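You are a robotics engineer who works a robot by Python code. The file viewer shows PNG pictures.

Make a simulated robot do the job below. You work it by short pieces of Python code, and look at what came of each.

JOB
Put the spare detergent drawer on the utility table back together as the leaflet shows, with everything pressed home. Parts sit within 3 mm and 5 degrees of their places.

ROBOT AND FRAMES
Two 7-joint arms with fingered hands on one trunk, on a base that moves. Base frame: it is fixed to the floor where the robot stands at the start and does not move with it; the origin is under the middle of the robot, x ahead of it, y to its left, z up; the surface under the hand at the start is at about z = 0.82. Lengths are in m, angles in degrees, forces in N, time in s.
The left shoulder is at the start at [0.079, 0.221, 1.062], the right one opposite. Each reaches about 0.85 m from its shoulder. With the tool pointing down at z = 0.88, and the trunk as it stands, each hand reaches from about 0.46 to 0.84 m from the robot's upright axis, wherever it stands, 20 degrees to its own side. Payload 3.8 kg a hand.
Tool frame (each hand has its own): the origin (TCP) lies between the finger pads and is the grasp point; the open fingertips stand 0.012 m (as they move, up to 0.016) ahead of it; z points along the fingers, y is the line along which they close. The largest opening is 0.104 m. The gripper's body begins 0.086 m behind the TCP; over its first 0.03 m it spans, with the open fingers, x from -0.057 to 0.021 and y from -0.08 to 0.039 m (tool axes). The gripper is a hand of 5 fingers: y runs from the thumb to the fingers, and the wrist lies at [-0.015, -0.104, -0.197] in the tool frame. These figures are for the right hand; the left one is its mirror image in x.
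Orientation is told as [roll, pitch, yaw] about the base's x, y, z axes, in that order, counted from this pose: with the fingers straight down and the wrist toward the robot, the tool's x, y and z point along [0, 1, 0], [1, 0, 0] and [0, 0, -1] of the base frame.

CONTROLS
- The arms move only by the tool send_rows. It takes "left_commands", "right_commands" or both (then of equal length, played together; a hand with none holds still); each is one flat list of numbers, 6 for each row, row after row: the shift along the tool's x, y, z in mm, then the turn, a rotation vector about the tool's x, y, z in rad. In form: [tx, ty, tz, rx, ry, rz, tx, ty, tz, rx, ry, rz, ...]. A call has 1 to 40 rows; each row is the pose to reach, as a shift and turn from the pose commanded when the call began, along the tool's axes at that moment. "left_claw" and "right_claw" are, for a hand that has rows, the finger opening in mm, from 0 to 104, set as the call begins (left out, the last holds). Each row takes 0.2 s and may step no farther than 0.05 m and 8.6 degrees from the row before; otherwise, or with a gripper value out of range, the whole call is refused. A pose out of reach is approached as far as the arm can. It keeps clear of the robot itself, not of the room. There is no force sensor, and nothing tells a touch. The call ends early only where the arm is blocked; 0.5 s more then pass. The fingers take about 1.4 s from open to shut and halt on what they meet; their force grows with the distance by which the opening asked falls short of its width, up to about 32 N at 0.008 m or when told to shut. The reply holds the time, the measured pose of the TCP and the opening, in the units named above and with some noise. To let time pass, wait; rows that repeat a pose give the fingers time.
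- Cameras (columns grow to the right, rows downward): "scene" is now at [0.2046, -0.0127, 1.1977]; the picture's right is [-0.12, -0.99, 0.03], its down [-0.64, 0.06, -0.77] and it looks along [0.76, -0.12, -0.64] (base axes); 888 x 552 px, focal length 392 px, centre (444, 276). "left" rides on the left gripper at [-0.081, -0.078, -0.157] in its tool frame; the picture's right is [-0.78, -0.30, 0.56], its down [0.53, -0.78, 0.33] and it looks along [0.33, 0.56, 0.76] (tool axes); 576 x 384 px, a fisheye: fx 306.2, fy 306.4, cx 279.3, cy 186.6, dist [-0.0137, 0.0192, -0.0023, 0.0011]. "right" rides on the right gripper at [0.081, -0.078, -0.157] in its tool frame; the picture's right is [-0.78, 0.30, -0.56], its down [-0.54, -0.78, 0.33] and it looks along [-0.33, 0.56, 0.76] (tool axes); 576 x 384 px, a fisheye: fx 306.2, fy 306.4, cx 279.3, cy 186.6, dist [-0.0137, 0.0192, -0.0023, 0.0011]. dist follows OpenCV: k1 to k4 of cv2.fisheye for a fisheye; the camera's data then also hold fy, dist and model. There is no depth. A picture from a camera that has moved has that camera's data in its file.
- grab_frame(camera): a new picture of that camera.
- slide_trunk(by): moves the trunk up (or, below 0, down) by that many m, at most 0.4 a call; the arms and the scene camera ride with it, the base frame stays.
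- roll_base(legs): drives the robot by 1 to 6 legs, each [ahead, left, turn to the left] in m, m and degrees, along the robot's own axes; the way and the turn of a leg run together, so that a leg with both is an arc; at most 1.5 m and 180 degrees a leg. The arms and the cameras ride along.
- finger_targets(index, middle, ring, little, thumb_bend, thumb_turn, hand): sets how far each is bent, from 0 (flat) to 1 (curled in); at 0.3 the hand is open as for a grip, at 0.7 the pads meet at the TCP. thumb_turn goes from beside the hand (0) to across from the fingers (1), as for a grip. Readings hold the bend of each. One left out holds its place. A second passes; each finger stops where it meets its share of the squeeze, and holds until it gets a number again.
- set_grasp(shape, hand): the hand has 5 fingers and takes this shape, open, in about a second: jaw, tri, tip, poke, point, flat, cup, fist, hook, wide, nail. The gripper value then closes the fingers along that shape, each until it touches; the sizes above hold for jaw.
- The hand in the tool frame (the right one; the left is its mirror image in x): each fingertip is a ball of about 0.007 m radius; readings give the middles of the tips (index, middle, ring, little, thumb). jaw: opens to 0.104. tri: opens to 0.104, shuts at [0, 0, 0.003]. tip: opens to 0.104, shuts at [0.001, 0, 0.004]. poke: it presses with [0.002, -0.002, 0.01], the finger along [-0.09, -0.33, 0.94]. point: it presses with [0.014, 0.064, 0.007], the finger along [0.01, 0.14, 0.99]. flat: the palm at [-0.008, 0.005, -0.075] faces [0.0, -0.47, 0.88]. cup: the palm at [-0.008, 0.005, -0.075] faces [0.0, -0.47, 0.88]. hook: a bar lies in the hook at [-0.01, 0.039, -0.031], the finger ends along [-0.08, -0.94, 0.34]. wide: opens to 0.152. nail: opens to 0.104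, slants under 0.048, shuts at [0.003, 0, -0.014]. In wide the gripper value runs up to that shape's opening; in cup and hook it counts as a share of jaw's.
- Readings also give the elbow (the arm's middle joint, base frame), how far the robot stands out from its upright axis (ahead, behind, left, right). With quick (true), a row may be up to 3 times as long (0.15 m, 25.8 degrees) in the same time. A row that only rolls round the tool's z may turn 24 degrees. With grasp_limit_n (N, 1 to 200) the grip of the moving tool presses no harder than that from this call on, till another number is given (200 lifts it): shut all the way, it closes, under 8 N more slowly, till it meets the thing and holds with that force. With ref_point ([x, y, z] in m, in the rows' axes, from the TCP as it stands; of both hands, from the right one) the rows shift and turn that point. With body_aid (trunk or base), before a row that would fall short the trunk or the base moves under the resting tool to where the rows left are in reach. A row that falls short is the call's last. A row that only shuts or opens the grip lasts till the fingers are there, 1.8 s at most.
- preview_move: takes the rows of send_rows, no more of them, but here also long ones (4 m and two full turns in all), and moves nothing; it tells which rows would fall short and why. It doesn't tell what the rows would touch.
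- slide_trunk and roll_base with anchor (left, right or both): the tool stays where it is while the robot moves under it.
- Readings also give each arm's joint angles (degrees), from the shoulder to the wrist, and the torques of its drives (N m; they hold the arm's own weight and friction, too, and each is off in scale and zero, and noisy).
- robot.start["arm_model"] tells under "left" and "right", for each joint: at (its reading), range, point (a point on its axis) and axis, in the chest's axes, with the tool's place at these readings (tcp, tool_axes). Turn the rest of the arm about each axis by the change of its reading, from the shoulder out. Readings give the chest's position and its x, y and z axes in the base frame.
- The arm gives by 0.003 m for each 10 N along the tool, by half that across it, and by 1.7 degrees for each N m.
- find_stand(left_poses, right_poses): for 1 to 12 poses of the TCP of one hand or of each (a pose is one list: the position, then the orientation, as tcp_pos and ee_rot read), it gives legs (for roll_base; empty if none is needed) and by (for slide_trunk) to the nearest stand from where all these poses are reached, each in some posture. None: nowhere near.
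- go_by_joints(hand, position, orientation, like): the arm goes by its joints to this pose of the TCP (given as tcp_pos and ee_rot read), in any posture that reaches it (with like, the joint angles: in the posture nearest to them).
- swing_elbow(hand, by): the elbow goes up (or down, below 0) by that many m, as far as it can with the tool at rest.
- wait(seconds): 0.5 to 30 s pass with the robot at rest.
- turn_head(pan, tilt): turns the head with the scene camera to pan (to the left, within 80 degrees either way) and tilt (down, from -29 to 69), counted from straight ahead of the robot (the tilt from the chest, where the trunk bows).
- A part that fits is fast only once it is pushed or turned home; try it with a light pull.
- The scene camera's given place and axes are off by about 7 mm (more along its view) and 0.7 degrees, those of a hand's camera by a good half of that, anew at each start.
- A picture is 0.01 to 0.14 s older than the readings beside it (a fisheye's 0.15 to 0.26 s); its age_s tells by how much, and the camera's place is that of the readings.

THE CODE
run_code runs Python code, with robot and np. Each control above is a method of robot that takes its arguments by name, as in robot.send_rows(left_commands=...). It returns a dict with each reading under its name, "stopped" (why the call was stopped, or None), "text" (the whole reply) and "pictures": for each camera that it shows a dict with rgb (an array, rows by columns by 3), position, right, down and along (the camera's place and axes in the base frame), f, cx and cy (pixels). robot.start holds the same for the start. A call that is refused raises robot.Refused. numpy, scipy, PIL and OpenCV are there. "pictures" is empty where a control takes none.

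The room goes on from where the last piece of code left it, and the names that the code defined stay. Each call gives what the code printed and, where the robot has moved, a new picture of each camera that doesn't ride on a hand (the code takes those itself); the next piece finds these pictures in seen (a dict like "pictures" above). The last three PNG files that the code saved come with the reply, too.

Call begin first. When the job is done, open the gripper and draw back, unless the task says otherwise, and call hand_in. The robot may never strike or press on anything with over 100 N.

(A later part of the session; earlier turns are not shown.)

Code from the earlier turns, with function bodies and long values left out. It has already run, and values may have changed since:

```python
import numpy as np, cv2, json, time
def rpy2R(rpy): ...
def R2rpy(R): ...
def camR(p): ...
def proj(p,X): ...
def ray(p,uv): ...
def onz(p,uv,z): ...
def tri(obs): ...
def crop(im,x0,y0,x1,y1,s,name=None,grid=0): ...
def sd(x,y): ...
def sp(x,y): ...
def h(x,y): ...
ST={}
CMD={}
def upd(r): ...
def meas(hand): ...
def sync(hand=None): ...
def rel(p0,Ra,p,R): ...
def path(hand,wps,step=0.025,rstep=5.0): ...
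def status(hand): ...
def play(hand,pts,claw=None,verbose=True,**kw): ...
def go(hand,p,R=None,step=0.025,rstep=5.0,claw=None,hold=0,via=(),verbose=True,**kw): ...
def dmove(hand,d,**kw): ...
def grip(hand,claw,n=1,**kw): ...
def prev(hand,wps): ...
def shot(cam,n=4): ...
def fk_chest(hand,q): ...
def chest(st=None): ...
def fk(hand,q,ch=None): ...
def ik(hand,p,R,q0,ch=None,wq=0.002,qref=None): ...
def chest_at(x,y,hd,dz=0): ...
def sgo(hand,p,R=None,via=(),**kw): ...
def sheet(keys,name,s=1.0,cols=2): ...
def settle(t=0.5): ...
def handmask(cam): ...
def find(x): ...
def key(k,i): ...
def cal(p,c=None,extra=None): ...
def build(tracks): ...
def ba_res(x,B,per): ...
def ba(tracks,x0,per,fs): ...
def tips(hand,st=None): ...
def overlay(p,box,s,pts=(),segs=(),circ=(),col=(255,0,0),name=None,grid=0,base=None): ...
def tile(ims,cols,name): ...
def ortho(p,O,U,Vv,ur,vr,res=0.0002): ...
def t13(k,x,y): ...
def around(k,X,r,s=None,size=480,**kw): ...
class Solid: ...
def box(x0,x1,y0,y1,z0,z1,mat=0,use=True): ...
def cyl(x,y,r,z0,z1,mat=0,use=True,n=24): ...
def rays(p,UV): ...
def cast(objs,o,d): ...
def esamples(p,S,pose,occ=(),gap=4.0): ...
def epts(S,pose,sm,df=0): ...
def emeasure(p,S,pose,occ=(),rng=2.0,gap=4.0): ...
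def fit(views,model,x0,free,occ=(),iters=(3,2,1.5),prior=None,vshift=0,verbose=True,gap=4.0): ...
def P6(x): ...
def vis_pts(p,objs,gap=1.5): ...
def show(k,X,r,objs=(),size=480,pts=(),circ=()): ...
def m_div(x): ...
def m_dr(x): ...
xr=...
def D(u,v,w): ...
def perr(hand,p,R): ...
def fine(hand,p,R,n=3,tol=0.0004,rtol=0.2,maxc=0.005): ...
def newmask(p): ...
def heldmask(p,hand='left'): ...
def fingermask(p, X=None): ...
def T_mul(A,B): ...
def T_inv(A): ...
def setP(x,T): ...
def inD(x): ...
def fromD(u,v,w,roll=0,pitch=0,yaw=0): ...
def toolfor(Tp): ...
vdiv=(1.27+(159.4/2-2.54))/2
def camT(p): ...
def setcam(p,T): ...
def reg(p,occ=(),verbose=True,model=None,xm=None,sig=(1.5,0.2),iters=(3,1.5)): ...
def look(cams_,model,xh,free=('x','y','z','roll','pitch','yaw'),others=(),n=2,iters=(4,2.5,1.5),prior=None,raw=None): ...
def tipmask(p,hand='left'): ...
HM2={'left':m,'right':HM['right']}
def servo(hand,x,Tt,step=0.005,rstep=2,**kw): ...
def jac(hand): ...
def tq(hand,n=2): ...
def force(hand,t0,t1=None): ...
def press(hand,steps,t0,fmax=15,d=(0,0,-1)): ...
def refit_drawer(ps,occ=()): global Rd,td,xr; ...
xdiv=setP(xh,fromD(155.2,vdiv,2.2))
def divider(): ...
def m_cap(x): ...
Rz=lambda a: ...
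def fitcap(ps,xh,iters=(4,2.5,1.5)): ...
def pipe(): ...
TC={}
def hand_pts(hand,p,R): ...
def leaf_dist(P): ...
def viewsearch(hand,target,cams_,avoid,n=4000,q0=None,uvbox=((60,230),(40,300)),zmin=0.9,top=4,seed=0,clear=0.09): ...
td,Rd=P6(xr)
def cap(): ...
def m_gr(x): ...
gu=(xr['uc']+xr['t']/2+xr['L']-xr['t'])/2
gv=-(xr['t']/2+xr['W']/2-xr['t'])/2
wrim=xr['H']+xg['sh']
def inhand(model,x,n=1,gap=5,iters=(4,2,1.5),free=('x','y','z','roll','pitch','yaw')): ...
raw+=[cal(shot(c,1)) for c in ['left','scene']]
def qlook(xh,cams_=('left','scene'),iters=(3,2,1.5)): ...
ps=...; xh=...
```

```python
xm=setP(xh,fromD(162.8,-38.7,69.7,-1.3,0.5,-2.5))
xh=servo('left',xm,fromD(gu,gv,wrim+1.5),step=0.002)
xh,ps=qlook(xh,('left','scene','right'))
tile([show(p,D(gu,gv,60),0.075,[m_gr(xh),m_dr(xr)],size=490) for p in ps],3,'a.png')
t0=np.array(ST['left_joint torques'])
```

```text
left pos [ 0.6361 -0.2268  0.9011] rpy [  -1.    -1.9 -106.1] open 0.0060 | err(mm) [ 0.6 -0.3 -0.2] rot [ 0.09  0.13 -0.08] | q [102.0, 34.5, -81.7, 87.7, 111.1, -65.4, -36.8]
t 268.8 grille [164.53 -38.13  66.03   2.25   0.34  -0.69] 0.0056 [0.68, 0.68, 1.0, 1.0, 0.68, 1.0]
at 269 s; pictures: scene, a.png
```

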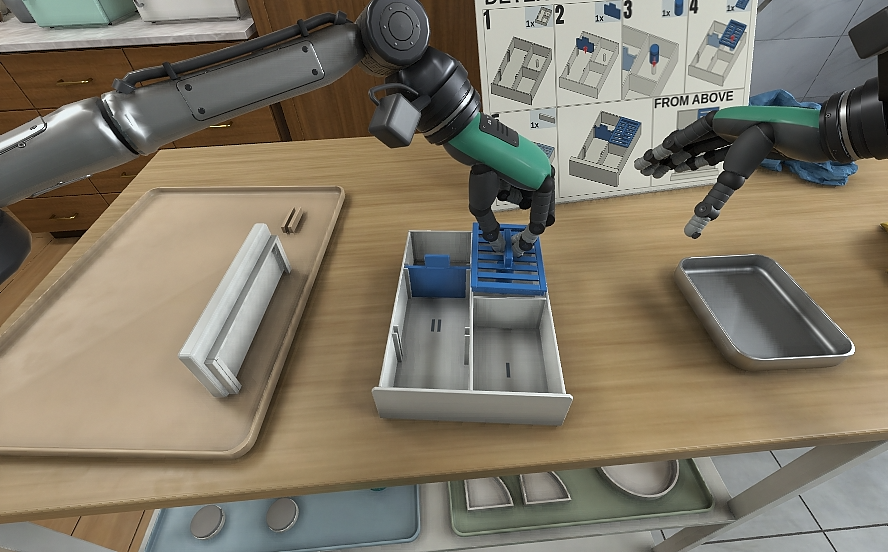

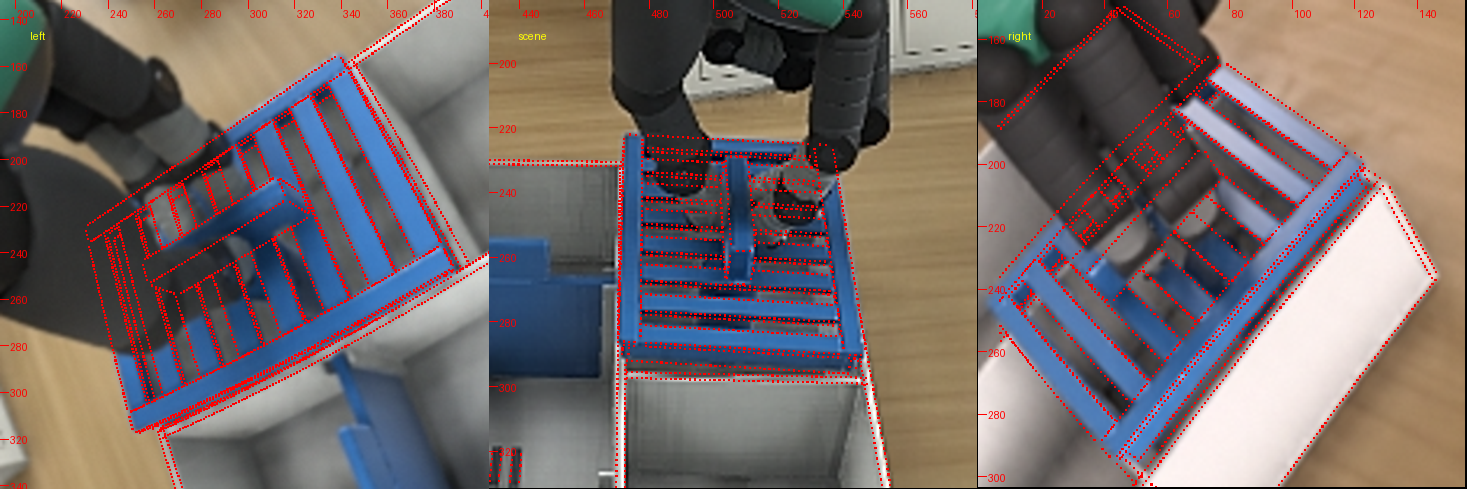

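```python
dmove('left',Rd@np.array([-0.0003,-0.0012,-0.001]),verbose=False)
dmove('left',[0,0,-0.004],step=0.001); settle(); print(force('left',t0))
xh['z']-=4.5
xh,ps=qlook(xh,('left','scene','right'),iters=(4,2,1.5))
tile([show(p,D(gu,gv,60),0.075,[m_gr(xh),m_dr(xr)],size=490) for p in ps]+[show(p,D(gu,gv,60),0.075,[],size=490) for p in ps],3,'a.png')
```

```text
left pos [ 0.634  -0.2272  0.8959] rpy [  -1.    -1.9 -106.1] open 0.0045 | err(mm) [-0.9  0.4 -0.4] rot [ 0.09  0.13 -0.08] | q [102.4, 34.7, -83.2, 88.1, 111.6, -64.1, -37.1]
[-0.1 -0.   0.2]
t 271.3 grille [163.87 -39.14  60.4   -0.36   0.86   0.19] 0.0056 [0.69, 0.69, 1.0, 1.0, 0.68, 1.0]
at 271 s; pictures: scene, a.png
```

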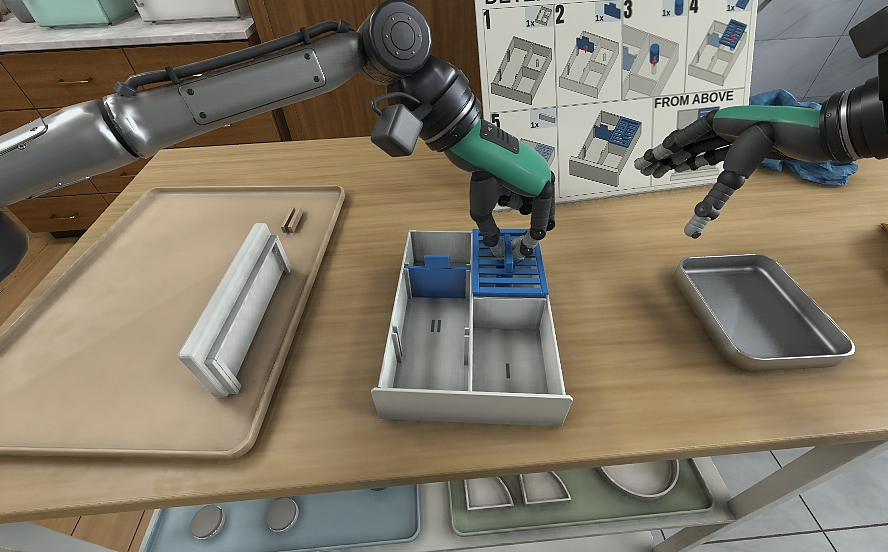

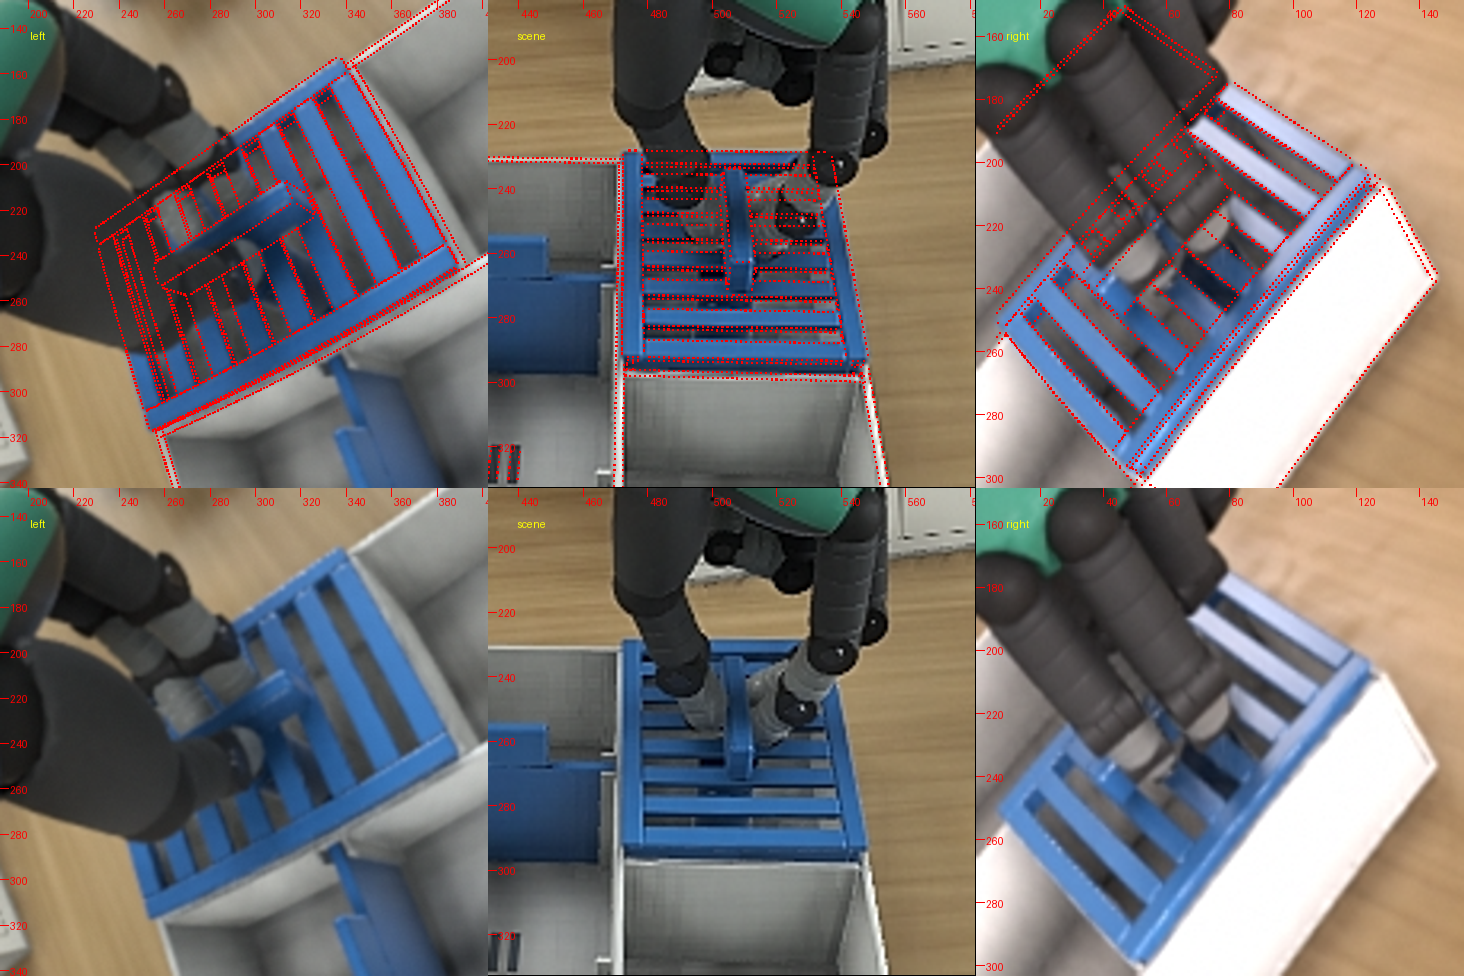

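```python
tot=press('left',[2,2,2,2,2],t0,fmax=7)
xh['z']-=5
xh,ps=qlook(xh,('left','scene','right'),iters=(4,2,1.5))
tile([show(p,D(gu,gv,60),0.075,[m_gr(xh),m_dr(xr)],size=490) for p in ps]+[show(p,D(gu,gv,60),0.075,[],size=490) for p in ps],3,'a.png')
```

```text
down 2.0 z 894.2 lag [-0.5 -0.3 -0.1] F [0.1 0.3 0.3] tips z [4.7 3.9 2.6]
down 4.0 z 891.5 lag [-0.9 -0.1 -0.8] F [-0.2 -0.2 -0.2] tips z [4.  4.4 3.2]
down 6.0 z 890.5 lag [-0.6  0.8  0.2] F [ 0.2  1.1 -2.8] tips z [4.  4.4 3. ]
down 8.0 z 890.5 lag [-0.5  0.9  2.2] F [ 0.2 -0.6 -4.3] tips z [4.  4.8 3.2]
down 10.0 z 890.9 lag [-0.8  0.4  4.6] F [ 0.2 -1.1 -7.1] tips z [4.3 4.8 3.1]
t 276.6 grille [163.97 -39.08  56.44   0.11  -0.23   0.17] 0.0047 [0.68, 0.68, 1.0, 1.0, 0.68, 1.0]
at 277 s; pictures: scene, a.png
```

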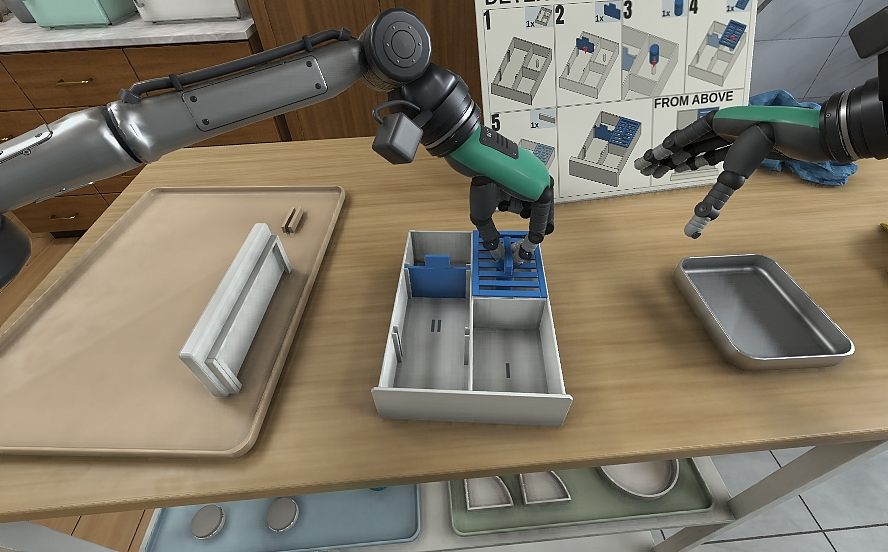

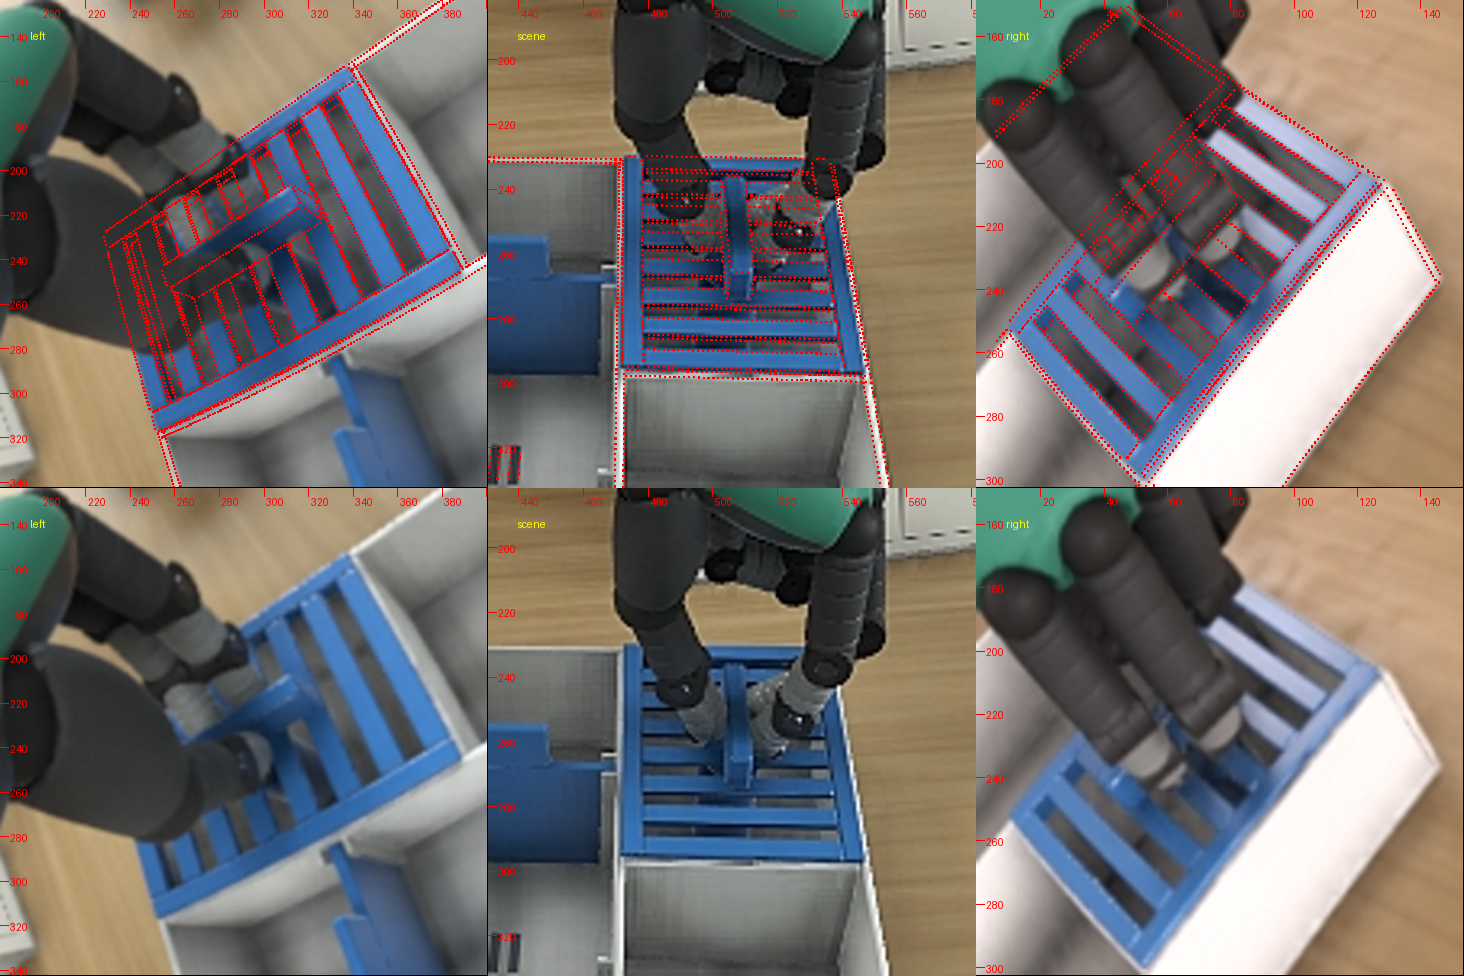

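```python
tot=press('left',[2,2,2,2,2],t0,fmax=19)
xh,ps=qlook(xh,('left','scene','right'),iters=(3,2,1.5))
tile([show(p,D(gu,gv,60),0.075,[],size=490) for p in ps],3,'a.png')
```

```text
down 2.0 z 890.3 lag [-1.5 -0.3  6. ] F [  0.2  -1.9 -10. ] tips z [3.1 2.5 2.4]
down 4.0 z 890.4 lag [-1.3 -0.2  8.1] F [ -0.4  -2.  -12.3] tips z [3.7 4.2 2.8]
down 6.0 z 890.4 lag [-1.4 -0.5 10.1] F [ -0.7  -4.8 -17.5] tips z [4.2 3.6 2.8]
down 8.0 z 890.1 lag [-1.3 -0.1 11.8] F [ -0.8  -3.6 -20. ] tips z [4.2 3.7 1.8]
t 281.4 grille [164.07 -39.21  56.31   0.05  -0.24   0.14] 0.0053 [0.68, 0.68, 1.0, 1.0, 0.68, 1.0]
at 281 s; pictures: scene, a.png
```

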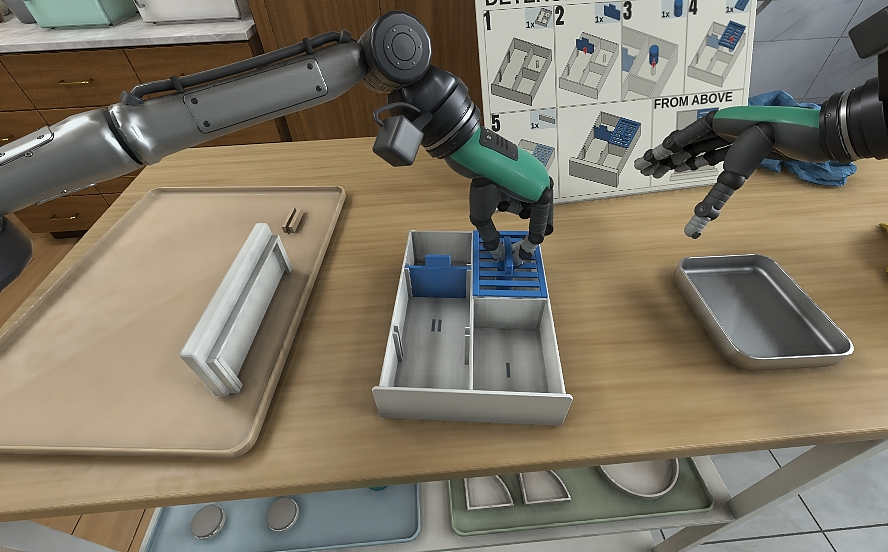

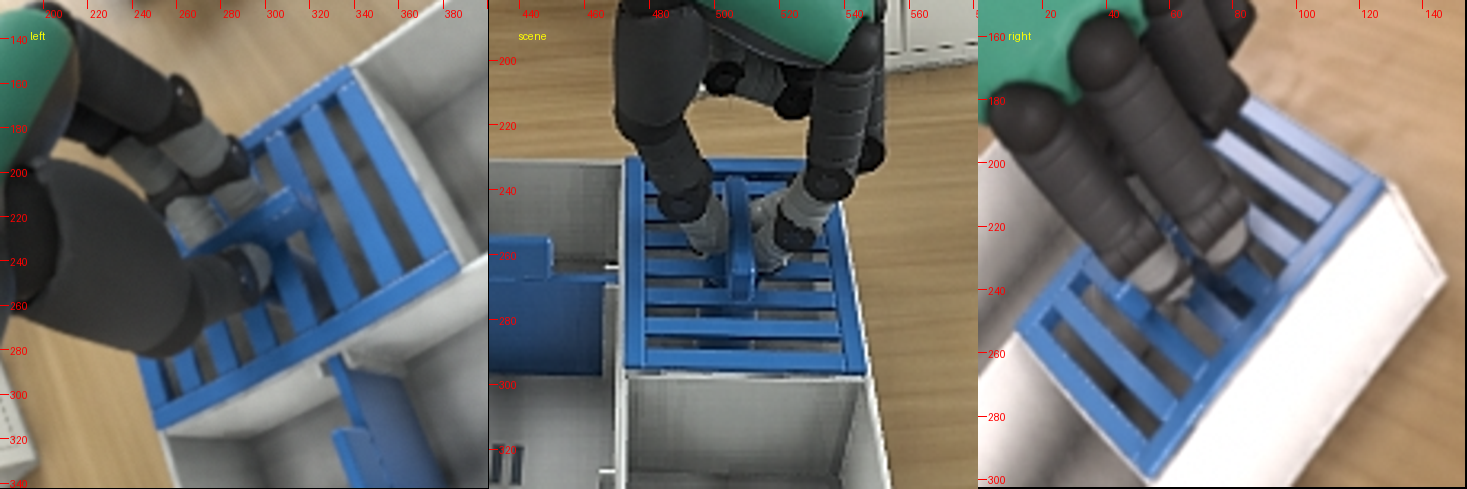

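```python
press('left',[7,5,2,2.5],t0,fmax=30,d=(0,0,1))
raw=[cal(shot(c,1)) for c in ['left','scene','right']]
raw[0]['mask']=HM2['left']; raw[1]['mask']=tipmask(raw[1])
xt=fit(raw[:2],m_dr,xr,['x','y','z','roll','pitch','yaw'],occ=[m_gr(xh),divider()],iters=(4,2,1.5),vshift=0.5,gap=7)
x2=fit(raw[:2],m_gr,dict(xh,z=xh['z']+3),['x','y','z','roll','pitch','yaw'],occ=[m_dr(xt)],iters=(4,2,1.5),vshift=0.5,gap=5)
print(T_mul(T_inv(P6(xt)),P6(x2))[0]*1000)
tile([show(p,D(gu,gv,60),0.075,[],size=490) for p in raw],3,'a.png')
```

```text
down 7.0 z 890.3 lag [-1.6 -0.2  5. ] F [-1.3 -0.9 -7. ] tips z [4.4 3.9 1.8]
down 12.0 z 890.7 lag [-1.  -0.4  0.4] F [ 0.1 -0.1  0.6] tips z [3.7 4.3 2.2]
down 14.0 z 891.3 lag [-0.7  0.9 -1. ] F [-0.2 -0.2  1.8] tips z [3.6 4.1 3.1]
down 16.5 z 894.6 lag [-1.2 -0.2 -0.2] F [-0.   0.2  1.8] tips z [4.5 3.4 2.3]
x=485.31(0.21) y=-146.99(0.24) z=825.38(0.14) roll=-1.01(0.07) pitch=-0.22(0.06) yaw=-15.59(0.04)
  views n/med: [(266, 0.15), (253, 0.12)] shifts [[0.2, 1.2], [0.5, -0.1]]
x=633.08(0.30) y=-227.21(0.26) z=883.36(0.27) roll=-1.15(0.21) pitch=-0.29(0.15) yaw=-15.48(0.10)
  views n/med: [(295, 0.2), (183, 0.13)] shifts [[0.1, 0.3], [0.5, 0.1]]
[164.1144 -38.5501  56.6635]
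at 287 s; pictures: scene, a.png
```

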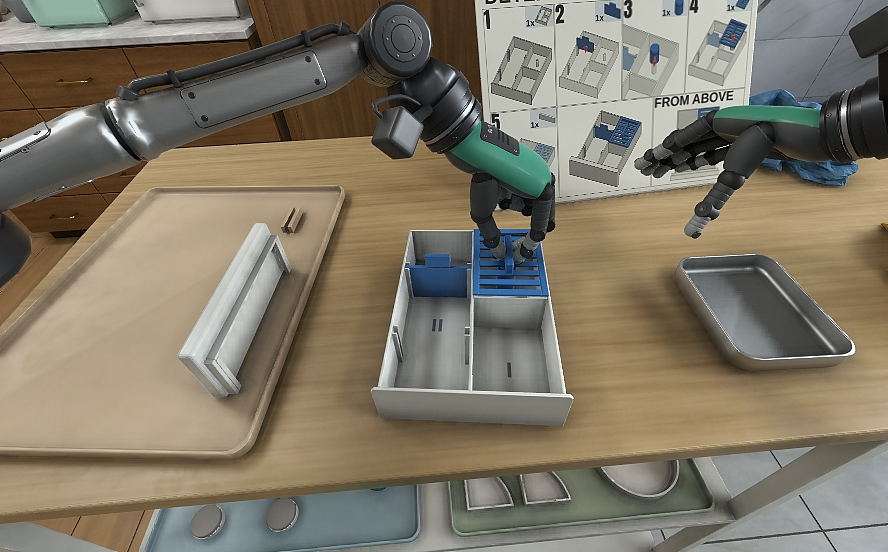

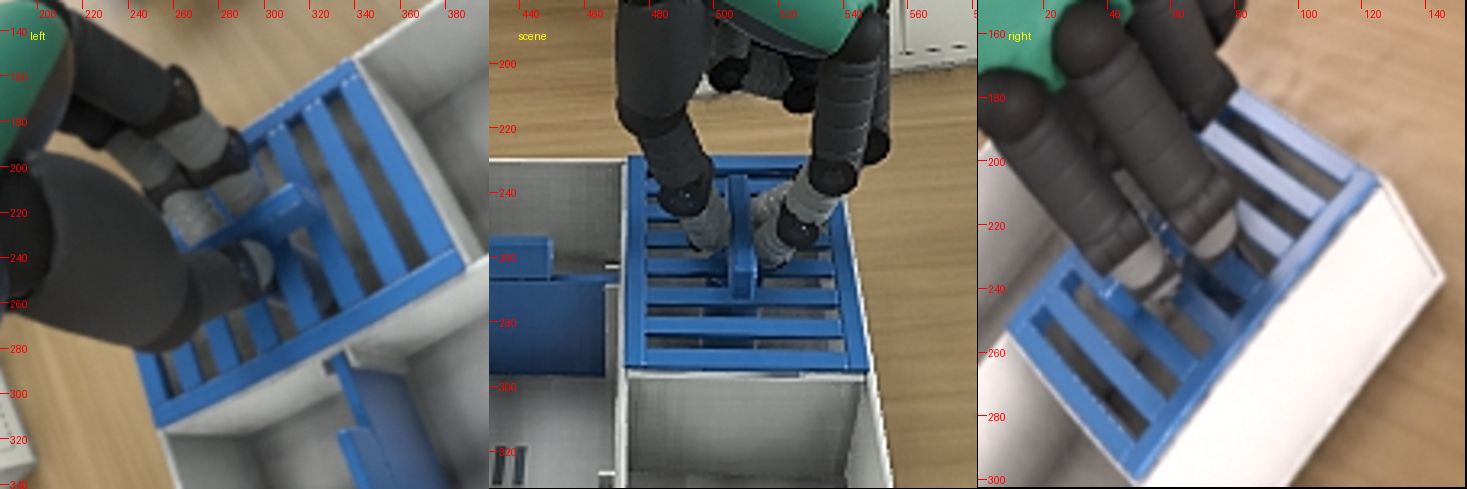

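```python
press('left',[3,2,3,3],t0,fmax=9)
press('left',[5],t0,fmax=30,d=(0,0,1))
grip('left',26); settle()
dmove('left',[0,0,0.01],step=0.004,verbose=False); dmove('left',[0,0,0.05],step=0.012); settle()
raw=[cal(shot(c,2)) for c in ['left','scene','right']]; raw[0]['mask']=HM2['left']|tipmask(raw[0])
xgr=dict(xh)
def grille(): return m_gr(setP(xgr,fromD(gu,gv,56.3)))
refit_drawer(raw,occ=[divider(),grille()])
xh=setP(xh,fromD(gu,gv,56.3))
xh,ps=look(['left','scene','right'],m_gr,xh,others=[divider(),cap()],iters=(3,2,1.5),raw=raw)
tile([show(p,D(gu,gv,60),0.075,[],size=490) for p in raw],3,'a.png')
```

```text
down 3.0 z 891.2 lag [ 0.2 -0.1 -0.6] F [-0.   0.5  2. ] tips z [4.5 3.4 2.8]
down 5.0 z 890.8 lag [-0.  -0.1  1. ] F [-0.1 -0.7 -1.3] tips z [4.5 3.4 2.8]
down 8.0 z 888.9 lag [-1.  -0.3  2.1] F [ 0.1 -1.4 -5.3] tips z [4.5 3.4 2. ]
down 11.0 z 888.9 lag [-0.9 -0.7  5.1] F [-0.5 -3.2 -9.4] tips z [3.7 4.1 2.9]
down 5.0 z 889.0 lag [-1.  -0.4  0.2] F [ 0.1 -0.3 -3. ] tips z [3.7 3.4 2.6]
left pos [ 0.6343 -0.2281  0.8904] rpy [  -1.    -1.8 -106.1] open 0.0289 | err(mm) [-0.6 -0.5  1.6] rot [ 0.18  0.1  -0.08] | q [101.2, 34.5, -82.4, 88.1, 110.5, -64.2, -37.0]
left pos [ 0.6346 -0.2274  0.9506] rpy [  -1.    -2.  -106.1] open 0.0268 | err(mm) [-0.3  0.2  1.8] rot [-0.01  0.15 -0.08] | q [105.9, 33.5, -79.5, 86.3, 113.2, -69.6, -34.9]
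x=485.10(0.16) y=-146.30(0.17) yaw=-15.31(0.03)
  views n/med: [(261, 0.15), (247, 0.15), (116, 0.19)] shifts [[-0.3, 2.0], [1.0, -0.2], [1.8, 0.0]]
reg left [ 0.32 -1.16  0.2   0.13  0.03  0.  ] 302 0.14
reg scene [-1.93  0.05  0.24 -0.03  0.12 -0.06] 287 0.1
reg right [-1.31  3.35  2.17  0.72 -0.32 -0.09] 117 0.29
x=632.92(0.09) y=-227.64(0.10) z=880.00(0.12) roll=0.22(0.09) pitch=-0.23(0.06) yaw=-15.05(0.05)
  views n/med: [(684, 0.15), (621, 0.12), (592, 0.25)] shifts [[0.1, -0.2], [-0.3, -0.2], [0.1, 0.2]]
in drawer frame [164.05 -39.43  56.29   0.22  -0.23   0.25]
at 299 s; pictures: scene, a.png
```

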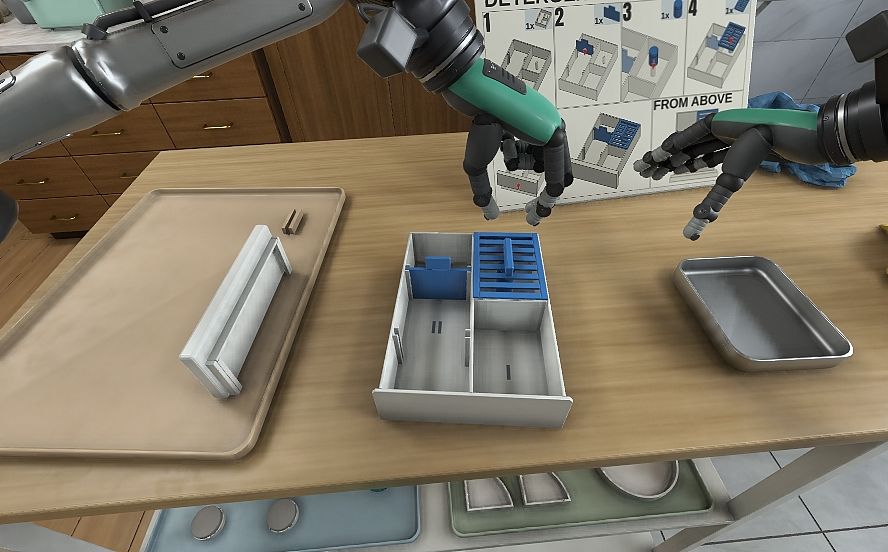

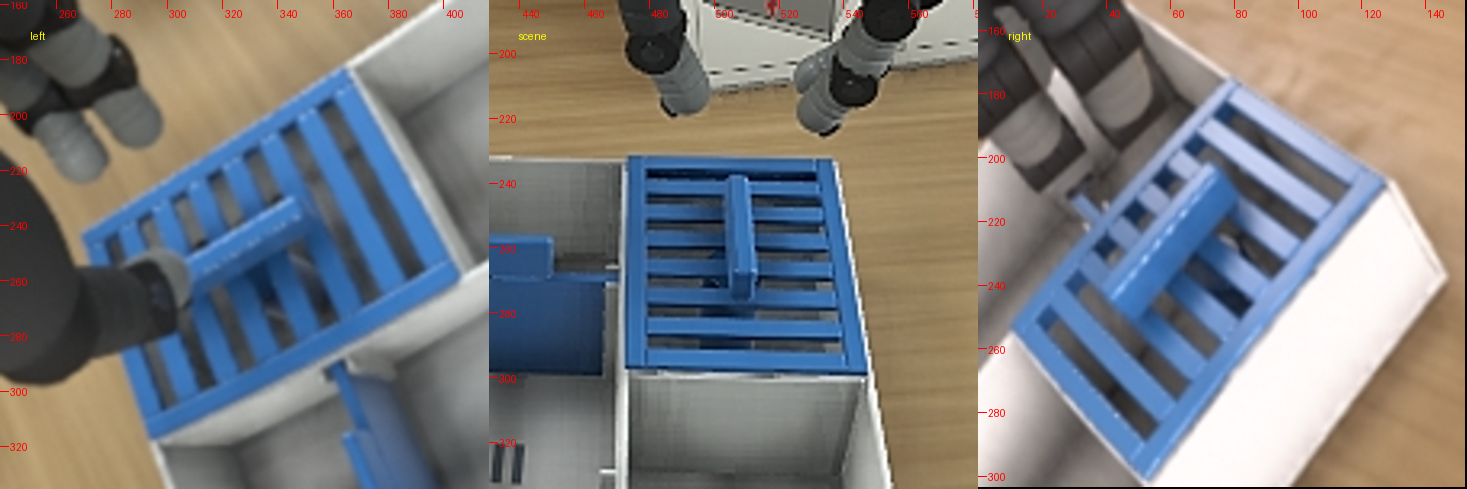

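```python
pk=D(155.2,vdiv,2.2+62.3); Rk=rpy2R([0,0,xr['yaw']])
r=sgo('left',pk+[0,0,0.03],Rk,via=[(pk+[0,-0.02,0.08],rpy2R([0,0,-60]))],step=0.015,claw=28)
upd(robot.turn_head(pan=12,tilt=31))
dmove('left',[0,0,-0.015],step=0.005); settle()
maskscene=tipmask
xh=setP(xdiv,fromD(155.2,vdiv,2.2))
HM2['left']=HM2['left']|tipmask(cal(shot('left',1)))
xh,ps=look(['left','scene','right'],m_div,xh,free=('x','y','z'),others=[grille()],iters=(2,1.5))
Tt=T_mul(camT(ps[0]),T_inv(TC['left'])); print('tool by camera',Rd.T@(Tt[0]-td)*1000,'by reading',Rd.T@(meas('left')[0]-td)*1000)
tile([show(p,D(155,39,55),0.06,[m_div(xh)],size=490,circ=[(x,0.007) for x in tips('left')[[0,1,4]]]) for p in ps],3,'a.png')
```

```text
left pos [ 0.6425 -0.1499  0.9181] rpy [ -0.4   0.1 -15.3] open 0.0287 | err(mm) [-2.6 -0.5 -0.1] rot [-0.36  0.2   0.01] | q [121.1, 43.1, -98.1, 118.3, 66.0, -80.8, 82.5]
left pos [ 0.6425 -0.1496  0.9034] rpy [ -0.3   0.1 -15.4] open 0.0287 | err(mm) [-2.6 -0.2  0.2] rot [-0.26  0.18 -0.09] | q [119.6, 43.1, -98.9, 118.9, 63.9, -80.1, 83.6]
reg left [-1.67  0.04 -0.4   0.16  0.02  0.03] 234 0.14
reg scene [-1.86  0.2   0.32  0.    0.11 -0.07] 288 0.11
reg right [-0.87  3.72  2.14  0.76 -0.4   0.01] 117 0.26
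x=644.47(0.25) y=-150.15(0.23) z=826.17(0.40)
  views n/med: [(36, 0.18), (32, 0.2), (44, 0.48)] shifts [[-0.0, -0.0], [-0.0, 0.0], [-0.0, -0.0]]
in drawer frame [154.73  38.35   2.46   0.     0.     0.  ]
tool by camera [153.0488  38.9526  79.4392] by reading [152.6879  38.3645  79.7868]
at 306 s; pictures: scene, a.png
```

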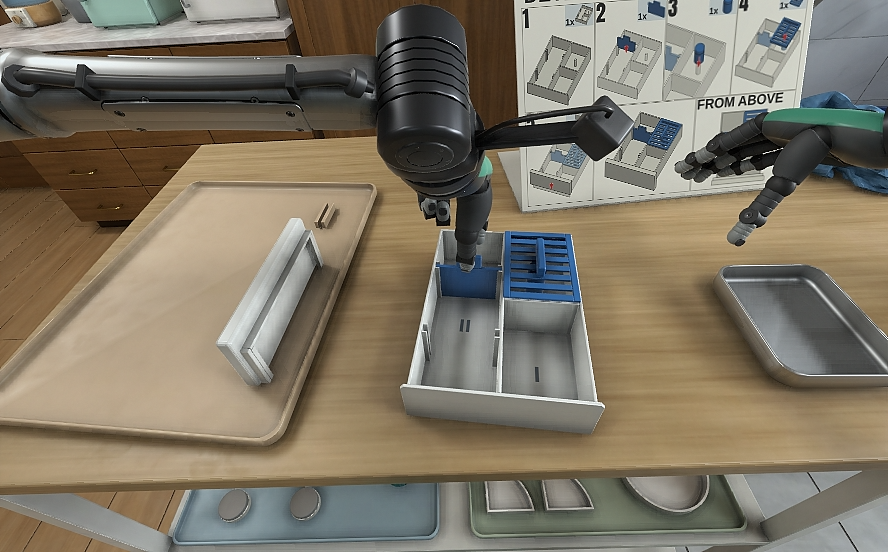

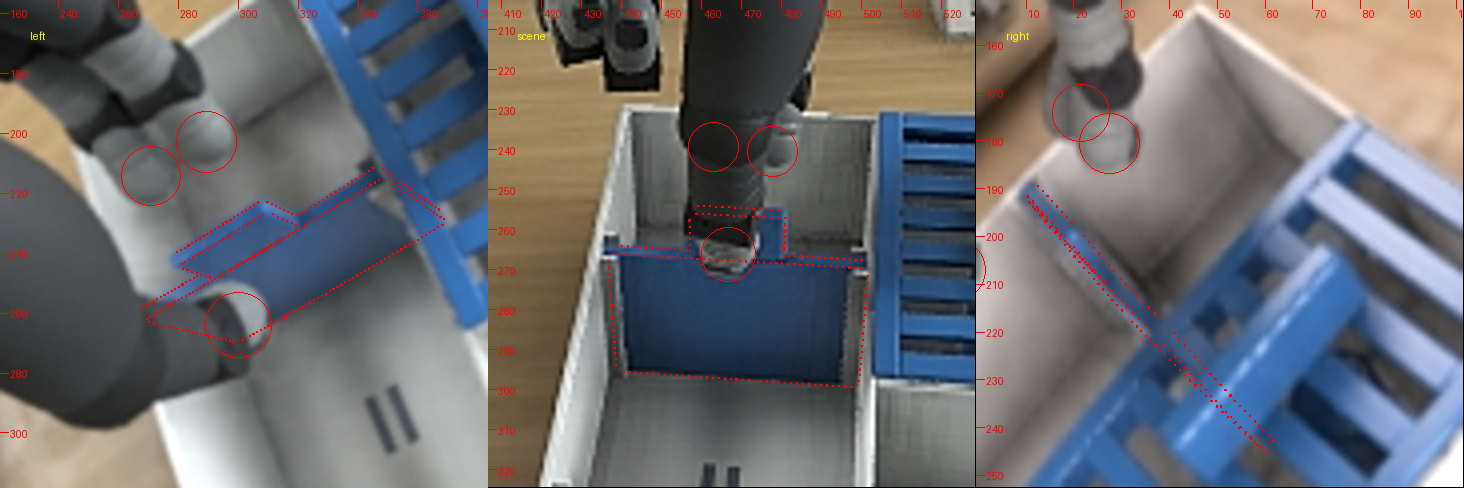

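```python
dmove('left',Rd@np.array([0.0013,0,-0.015]),step=0.004); settle()
grip('left',10,verbose=False); grip('left',0,n=2); t0=tq('left',2)
def snap2():
    raw=[cal(shot(c,2)) for c in ['left','scene']]; raw[0]['mask']=HM2['left']|tipmask(raw[0]); raw[1]['mask']=tipmask(raw[1]); return raw
s_0=snap2()
press('left',[1.5,1.2],t0,fmax=30,d=(0,0,1))
s_1=snap2()
for raw in (s_0,s_1):
    xt=fit(raw,m_dr,xr,['x','y','z','roll','pitch','yaw'],occ=[grille(),divider()],iters=(3,2,1.5),vshift=0.5,gap=7)
tile([show(p,D(155,39,45),0.06,[],size=600) for p in s_0+s_1],2,'a.png')
```

```text
left pos [ 0.6458 -0.1502  0.8892] rpy [ -0.2   0.  -15.5] open 0.0287 | err(mm) [-0.6 -0.4  1. ] rot [-0.19  0.05 -0.19] | q [117.9, 43.1, -99.9, 118.9, 61.7, -79.0, 84.2]
left pos [ 0.6456 -0.1502  0.8894] rpy [ -0.2  -0.1 -15.5] open 0.0007 | err(mm) [-0.8 -0.4  1.2] rot [-0.22 -0.04 -0.19] | q [117.9, 43.1, -99.9, 118.9, 61.6, -79.0, 84.3]
down 1.5 z 889.7 lag [-0.6 -0.7 -0. ] F [ 0.6 -0.8  0.7] tips z [2.8 3.4 2.1]
down 2.7 z 890.0 lag [-0.7 -1.7 -0.9] F [ 0.6 -0.9  0.5] tips z [2.8 3.4 2.1]
x=485.28(0.26) y=-147.09(0.25) z=823.01(0.15) roll=0.23(0.08) pitch=0.05(0.08) yaw=-15.14(0.04)
  views n/med: [(200, 0.17), (237, 0.14)] shifts [[-0.8, -0.4], [0.4, -0.1]]
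x=485.74(0.25) y=-147.18(0.25) z=823.59(0.15) roll=0.17(0.08) pitch=-0.10(0.08) yaw=-15.15(0.04)
  views n/med: [(197, 0.16), (226, 0.12)] shifts [[-0.7, -0.3], [0.4, 0.1]]
at 313 s; pictures: scene, a.png
```

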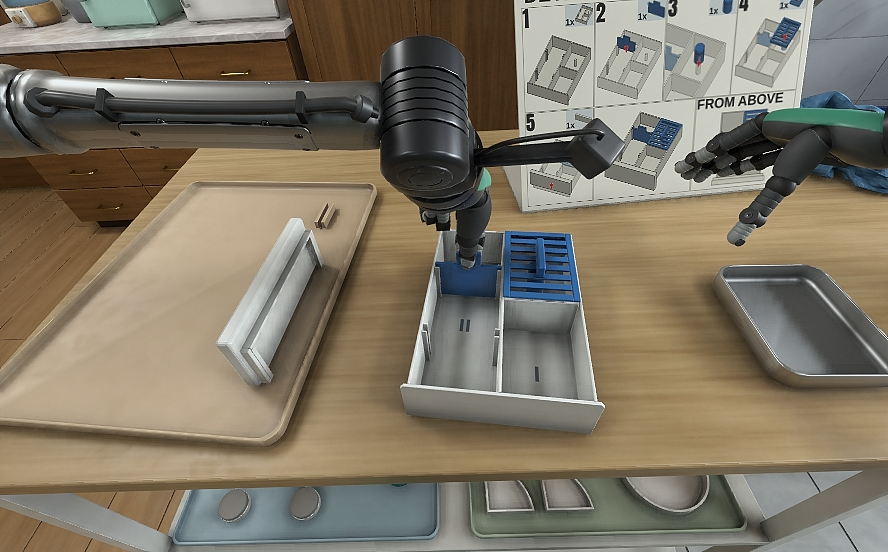

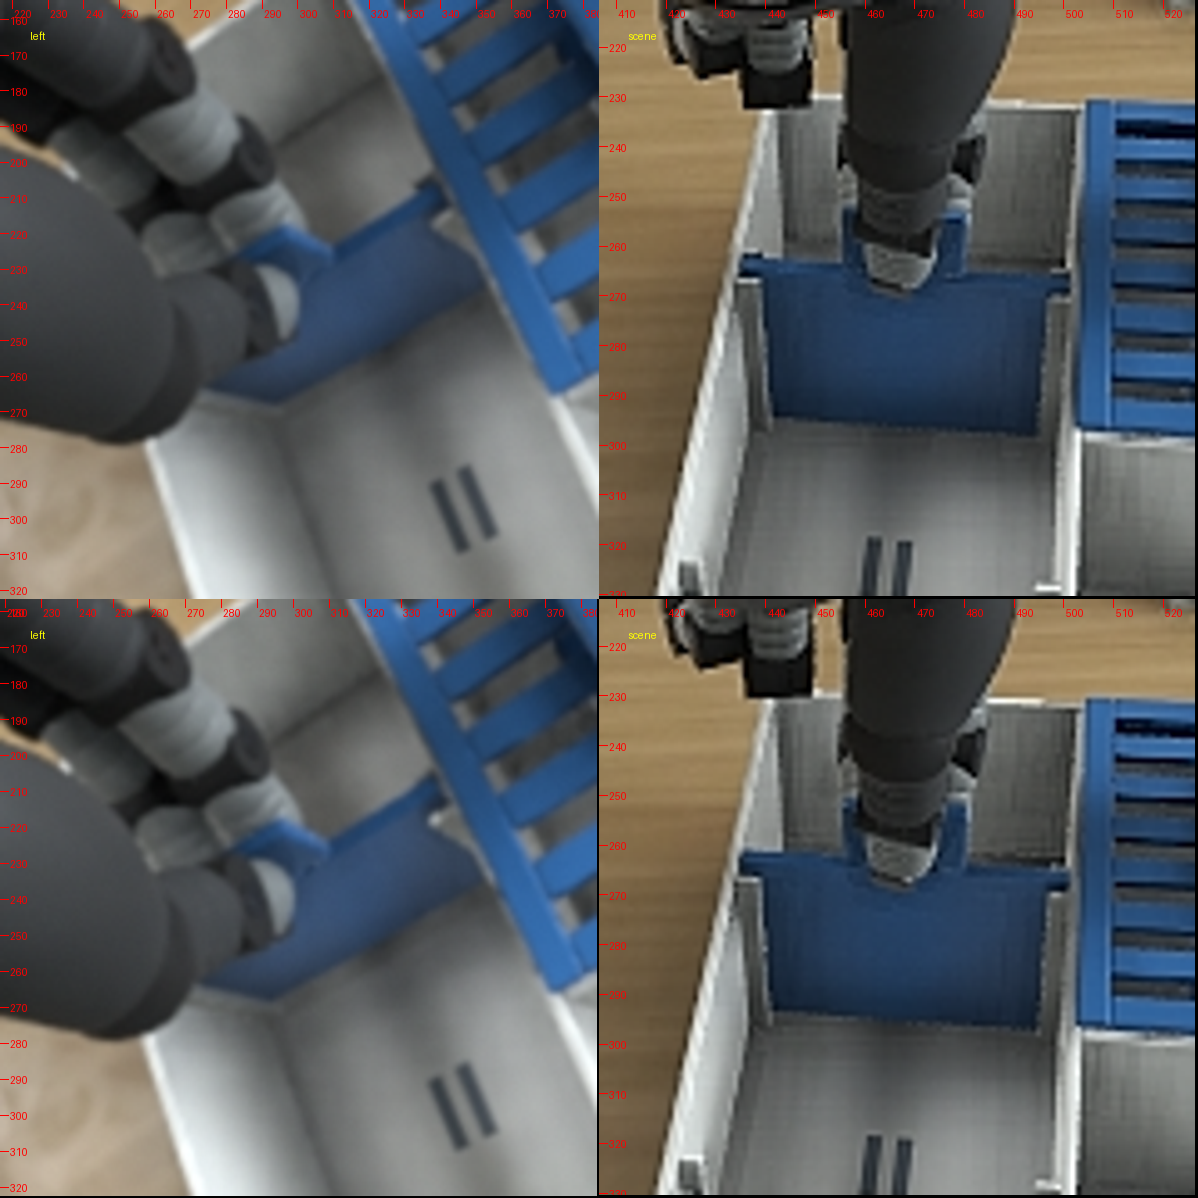

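```python
press('left',[3,3,3,3,3,3,2,2,2],t0,fmax=29)
s_2=snap2()
z_press=CMD['left'][0][2]
for i in range(12):
    f=force('left',t0)
    if f[2]>-1.5: break
    press('left',[min(6,max(0.8,-f[2]/2.2))],t0,fmax=60,d=(0,0,1))
s_3=snap2()
press('left',[1.8],t0,fmax=60,d=(0,0,1))
s_4=snap2()
tile([show(p[1],D(155,39,45),0.05,[],size=490) for p in (s_2,s_3,s_4)],3,'a.png')
```

```text
down 3.0 z 887.9 lag [-2.   1.7 -0. ] F [-0.9 -0.1 -0.4] tips z [2.8 3.4 2.1]
down 6.0 z 887.4 lag [-1.3  0.8  2.5] F [ 0.5 -2.  -3.8] tips z [4.  3.4 2.1]
down 9.0 z 885.4 lag [-1.9 -0.4  3.5] F [-0.1 -4.1 -9.9] tips z [4.  3.4 2.3]
down 12.0 z 885.2 lag [-1.9 -0.3  6.3] F [ -0.   -3.1 -13.7] tips z [4.  3.4 2.3]
down 15.0 z 887.4 lag [-2.2  0.3 11.5] F [ -0.3  -3.8 -18.5] tips z [2.5 3.4 2.3]
down 18.0 z 887.1 lag [-2.2  0.2 14.2] F [ -0.2  -4.7 -21.6] tips z [2.5 3.1 2.3]
down 20.0 z 886.9 lag [-2.2  0.1 16. ] F [  0.3  -5.5 -25.1] tips z [2.5 3.1 2.3]
down 22.0 z 884.4 lag [-1.1 -0.  15.5] F [  0.4  -5.8 -28.3] tips z [2.5 3.1 2.3]
down 24.0 z 884.1 lag [-1.1 -0.1 17.2] F [  0.3  -6.3 -31.5] tips z [2.5 3.1 2.3]
down 6.0 z 884.6 lag [-0.9  0.2 11.7] F [  1.9  -3.4 -21.8] tips z [2.5 3.1 2.3]
down 6.0 z 886.7 lag [-1.5 -1.2  7.8] F [ -0.1  -3.3 -13.3] tips z [2.5 3.1 2.3]
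down 6.0 z 886.9 lag [-1.8 -0.2  2. ] F [-0.1 -1.9 -3.1] tips z [3.3 2.7 2.3]
down 1.4 z 887.1 lag [-1.8 -0.2  0.8] F [ 0.2 -1.3 -1. ] tips z [3.3 2.7 2.3]
down 1.8 z 887.5 lag [ 0.3  1.5 -0.6] F [ 0.3 -1.1  0.8] tips z [4.  2.7 2.3]
at 328 s; pictures: scene, a.png
```

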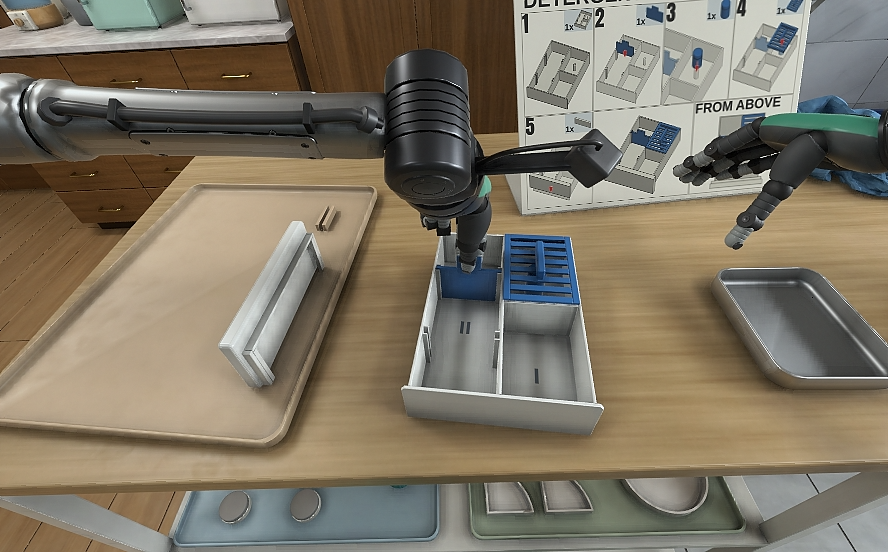

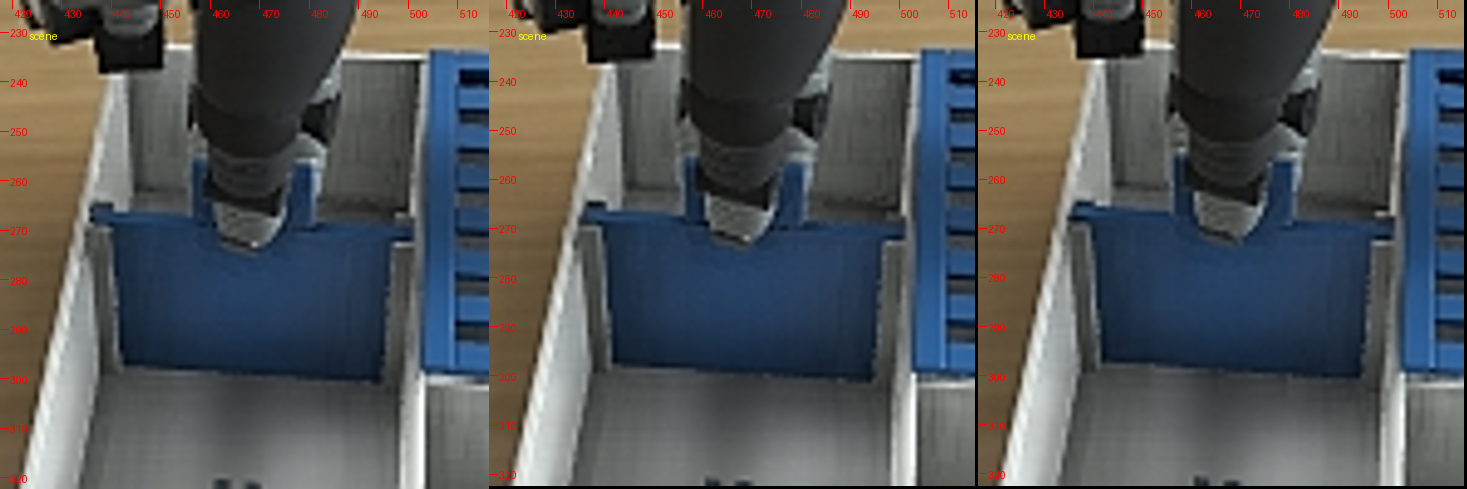

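```python
press('left',[1.5],t0,fmax=60,d=(0,0,1))
s_5=snap2()
press('left',[3,3,3],t0,fmax=9)
press('left',[4],t0,fmax=60,d=(0,0,1))
grip('left',25); settle()
dmove('left',[0,0,0.01],step=0.004,verbose=False); dmove('left',[0,0,0.05],step=0.012); settle()
s_6=snap2()
tile([show(p[1],D(155,39,45),0.05,[],size=490) for p in (s_3,s_5,s_6)],3,'a.png')
```

```text
down 1.5 z 888.5 lag [-0.9 -0.6 -1.1] F [ 0.4 -1.1  0.4] tips z [4.  2.7 2.3]
down 3.0 z 887.4 lag [-0.5 -0.4  0.8] F [ 0.4 -1.  -0.7] tips z [4.1 2.7 2.3]
down 6.0 z 886.0 lag [-0.  -1.2  2.4] F [ 0.1 -1.7 -5.8] tips z [2.9 3.1 2.3]
down 9.0 z 885.7 lag [-0.  -1.3  5.1] F [  0.4  -2.5 -11.4] tips z [2.9 3.1 2.3]
down 4.0 z 886.1 lag [-0.  -1.1  1.5] F [ 0.1 -1.5 -5.1] tips z [2.9 3.1 2.3]
left pos [ 0.6461 -0.1507  0.8844] rpy [ -0.    0.2 -15.4] open 0.0253 | err(mm) [-0.3 -0.9 -0.2] rot [ 0.05  0.19 -0.09] | q [116.5, 42.8, -100.0, 118.4, 60.6, -78.8, 84.3]
left pos [ 0.6478 -0.1476  0.9459] rpy [ -0.    0.2 -15.4] open 0.0253 | err(mm) [1.4 2.2 1.3] rot [ 0.05  0.19 -0.09] | q [122.2, 43.0, -95.5, 116.8, 68.8, -82.8, 79.8]
at 339 s; pictures: scene, a.png
```

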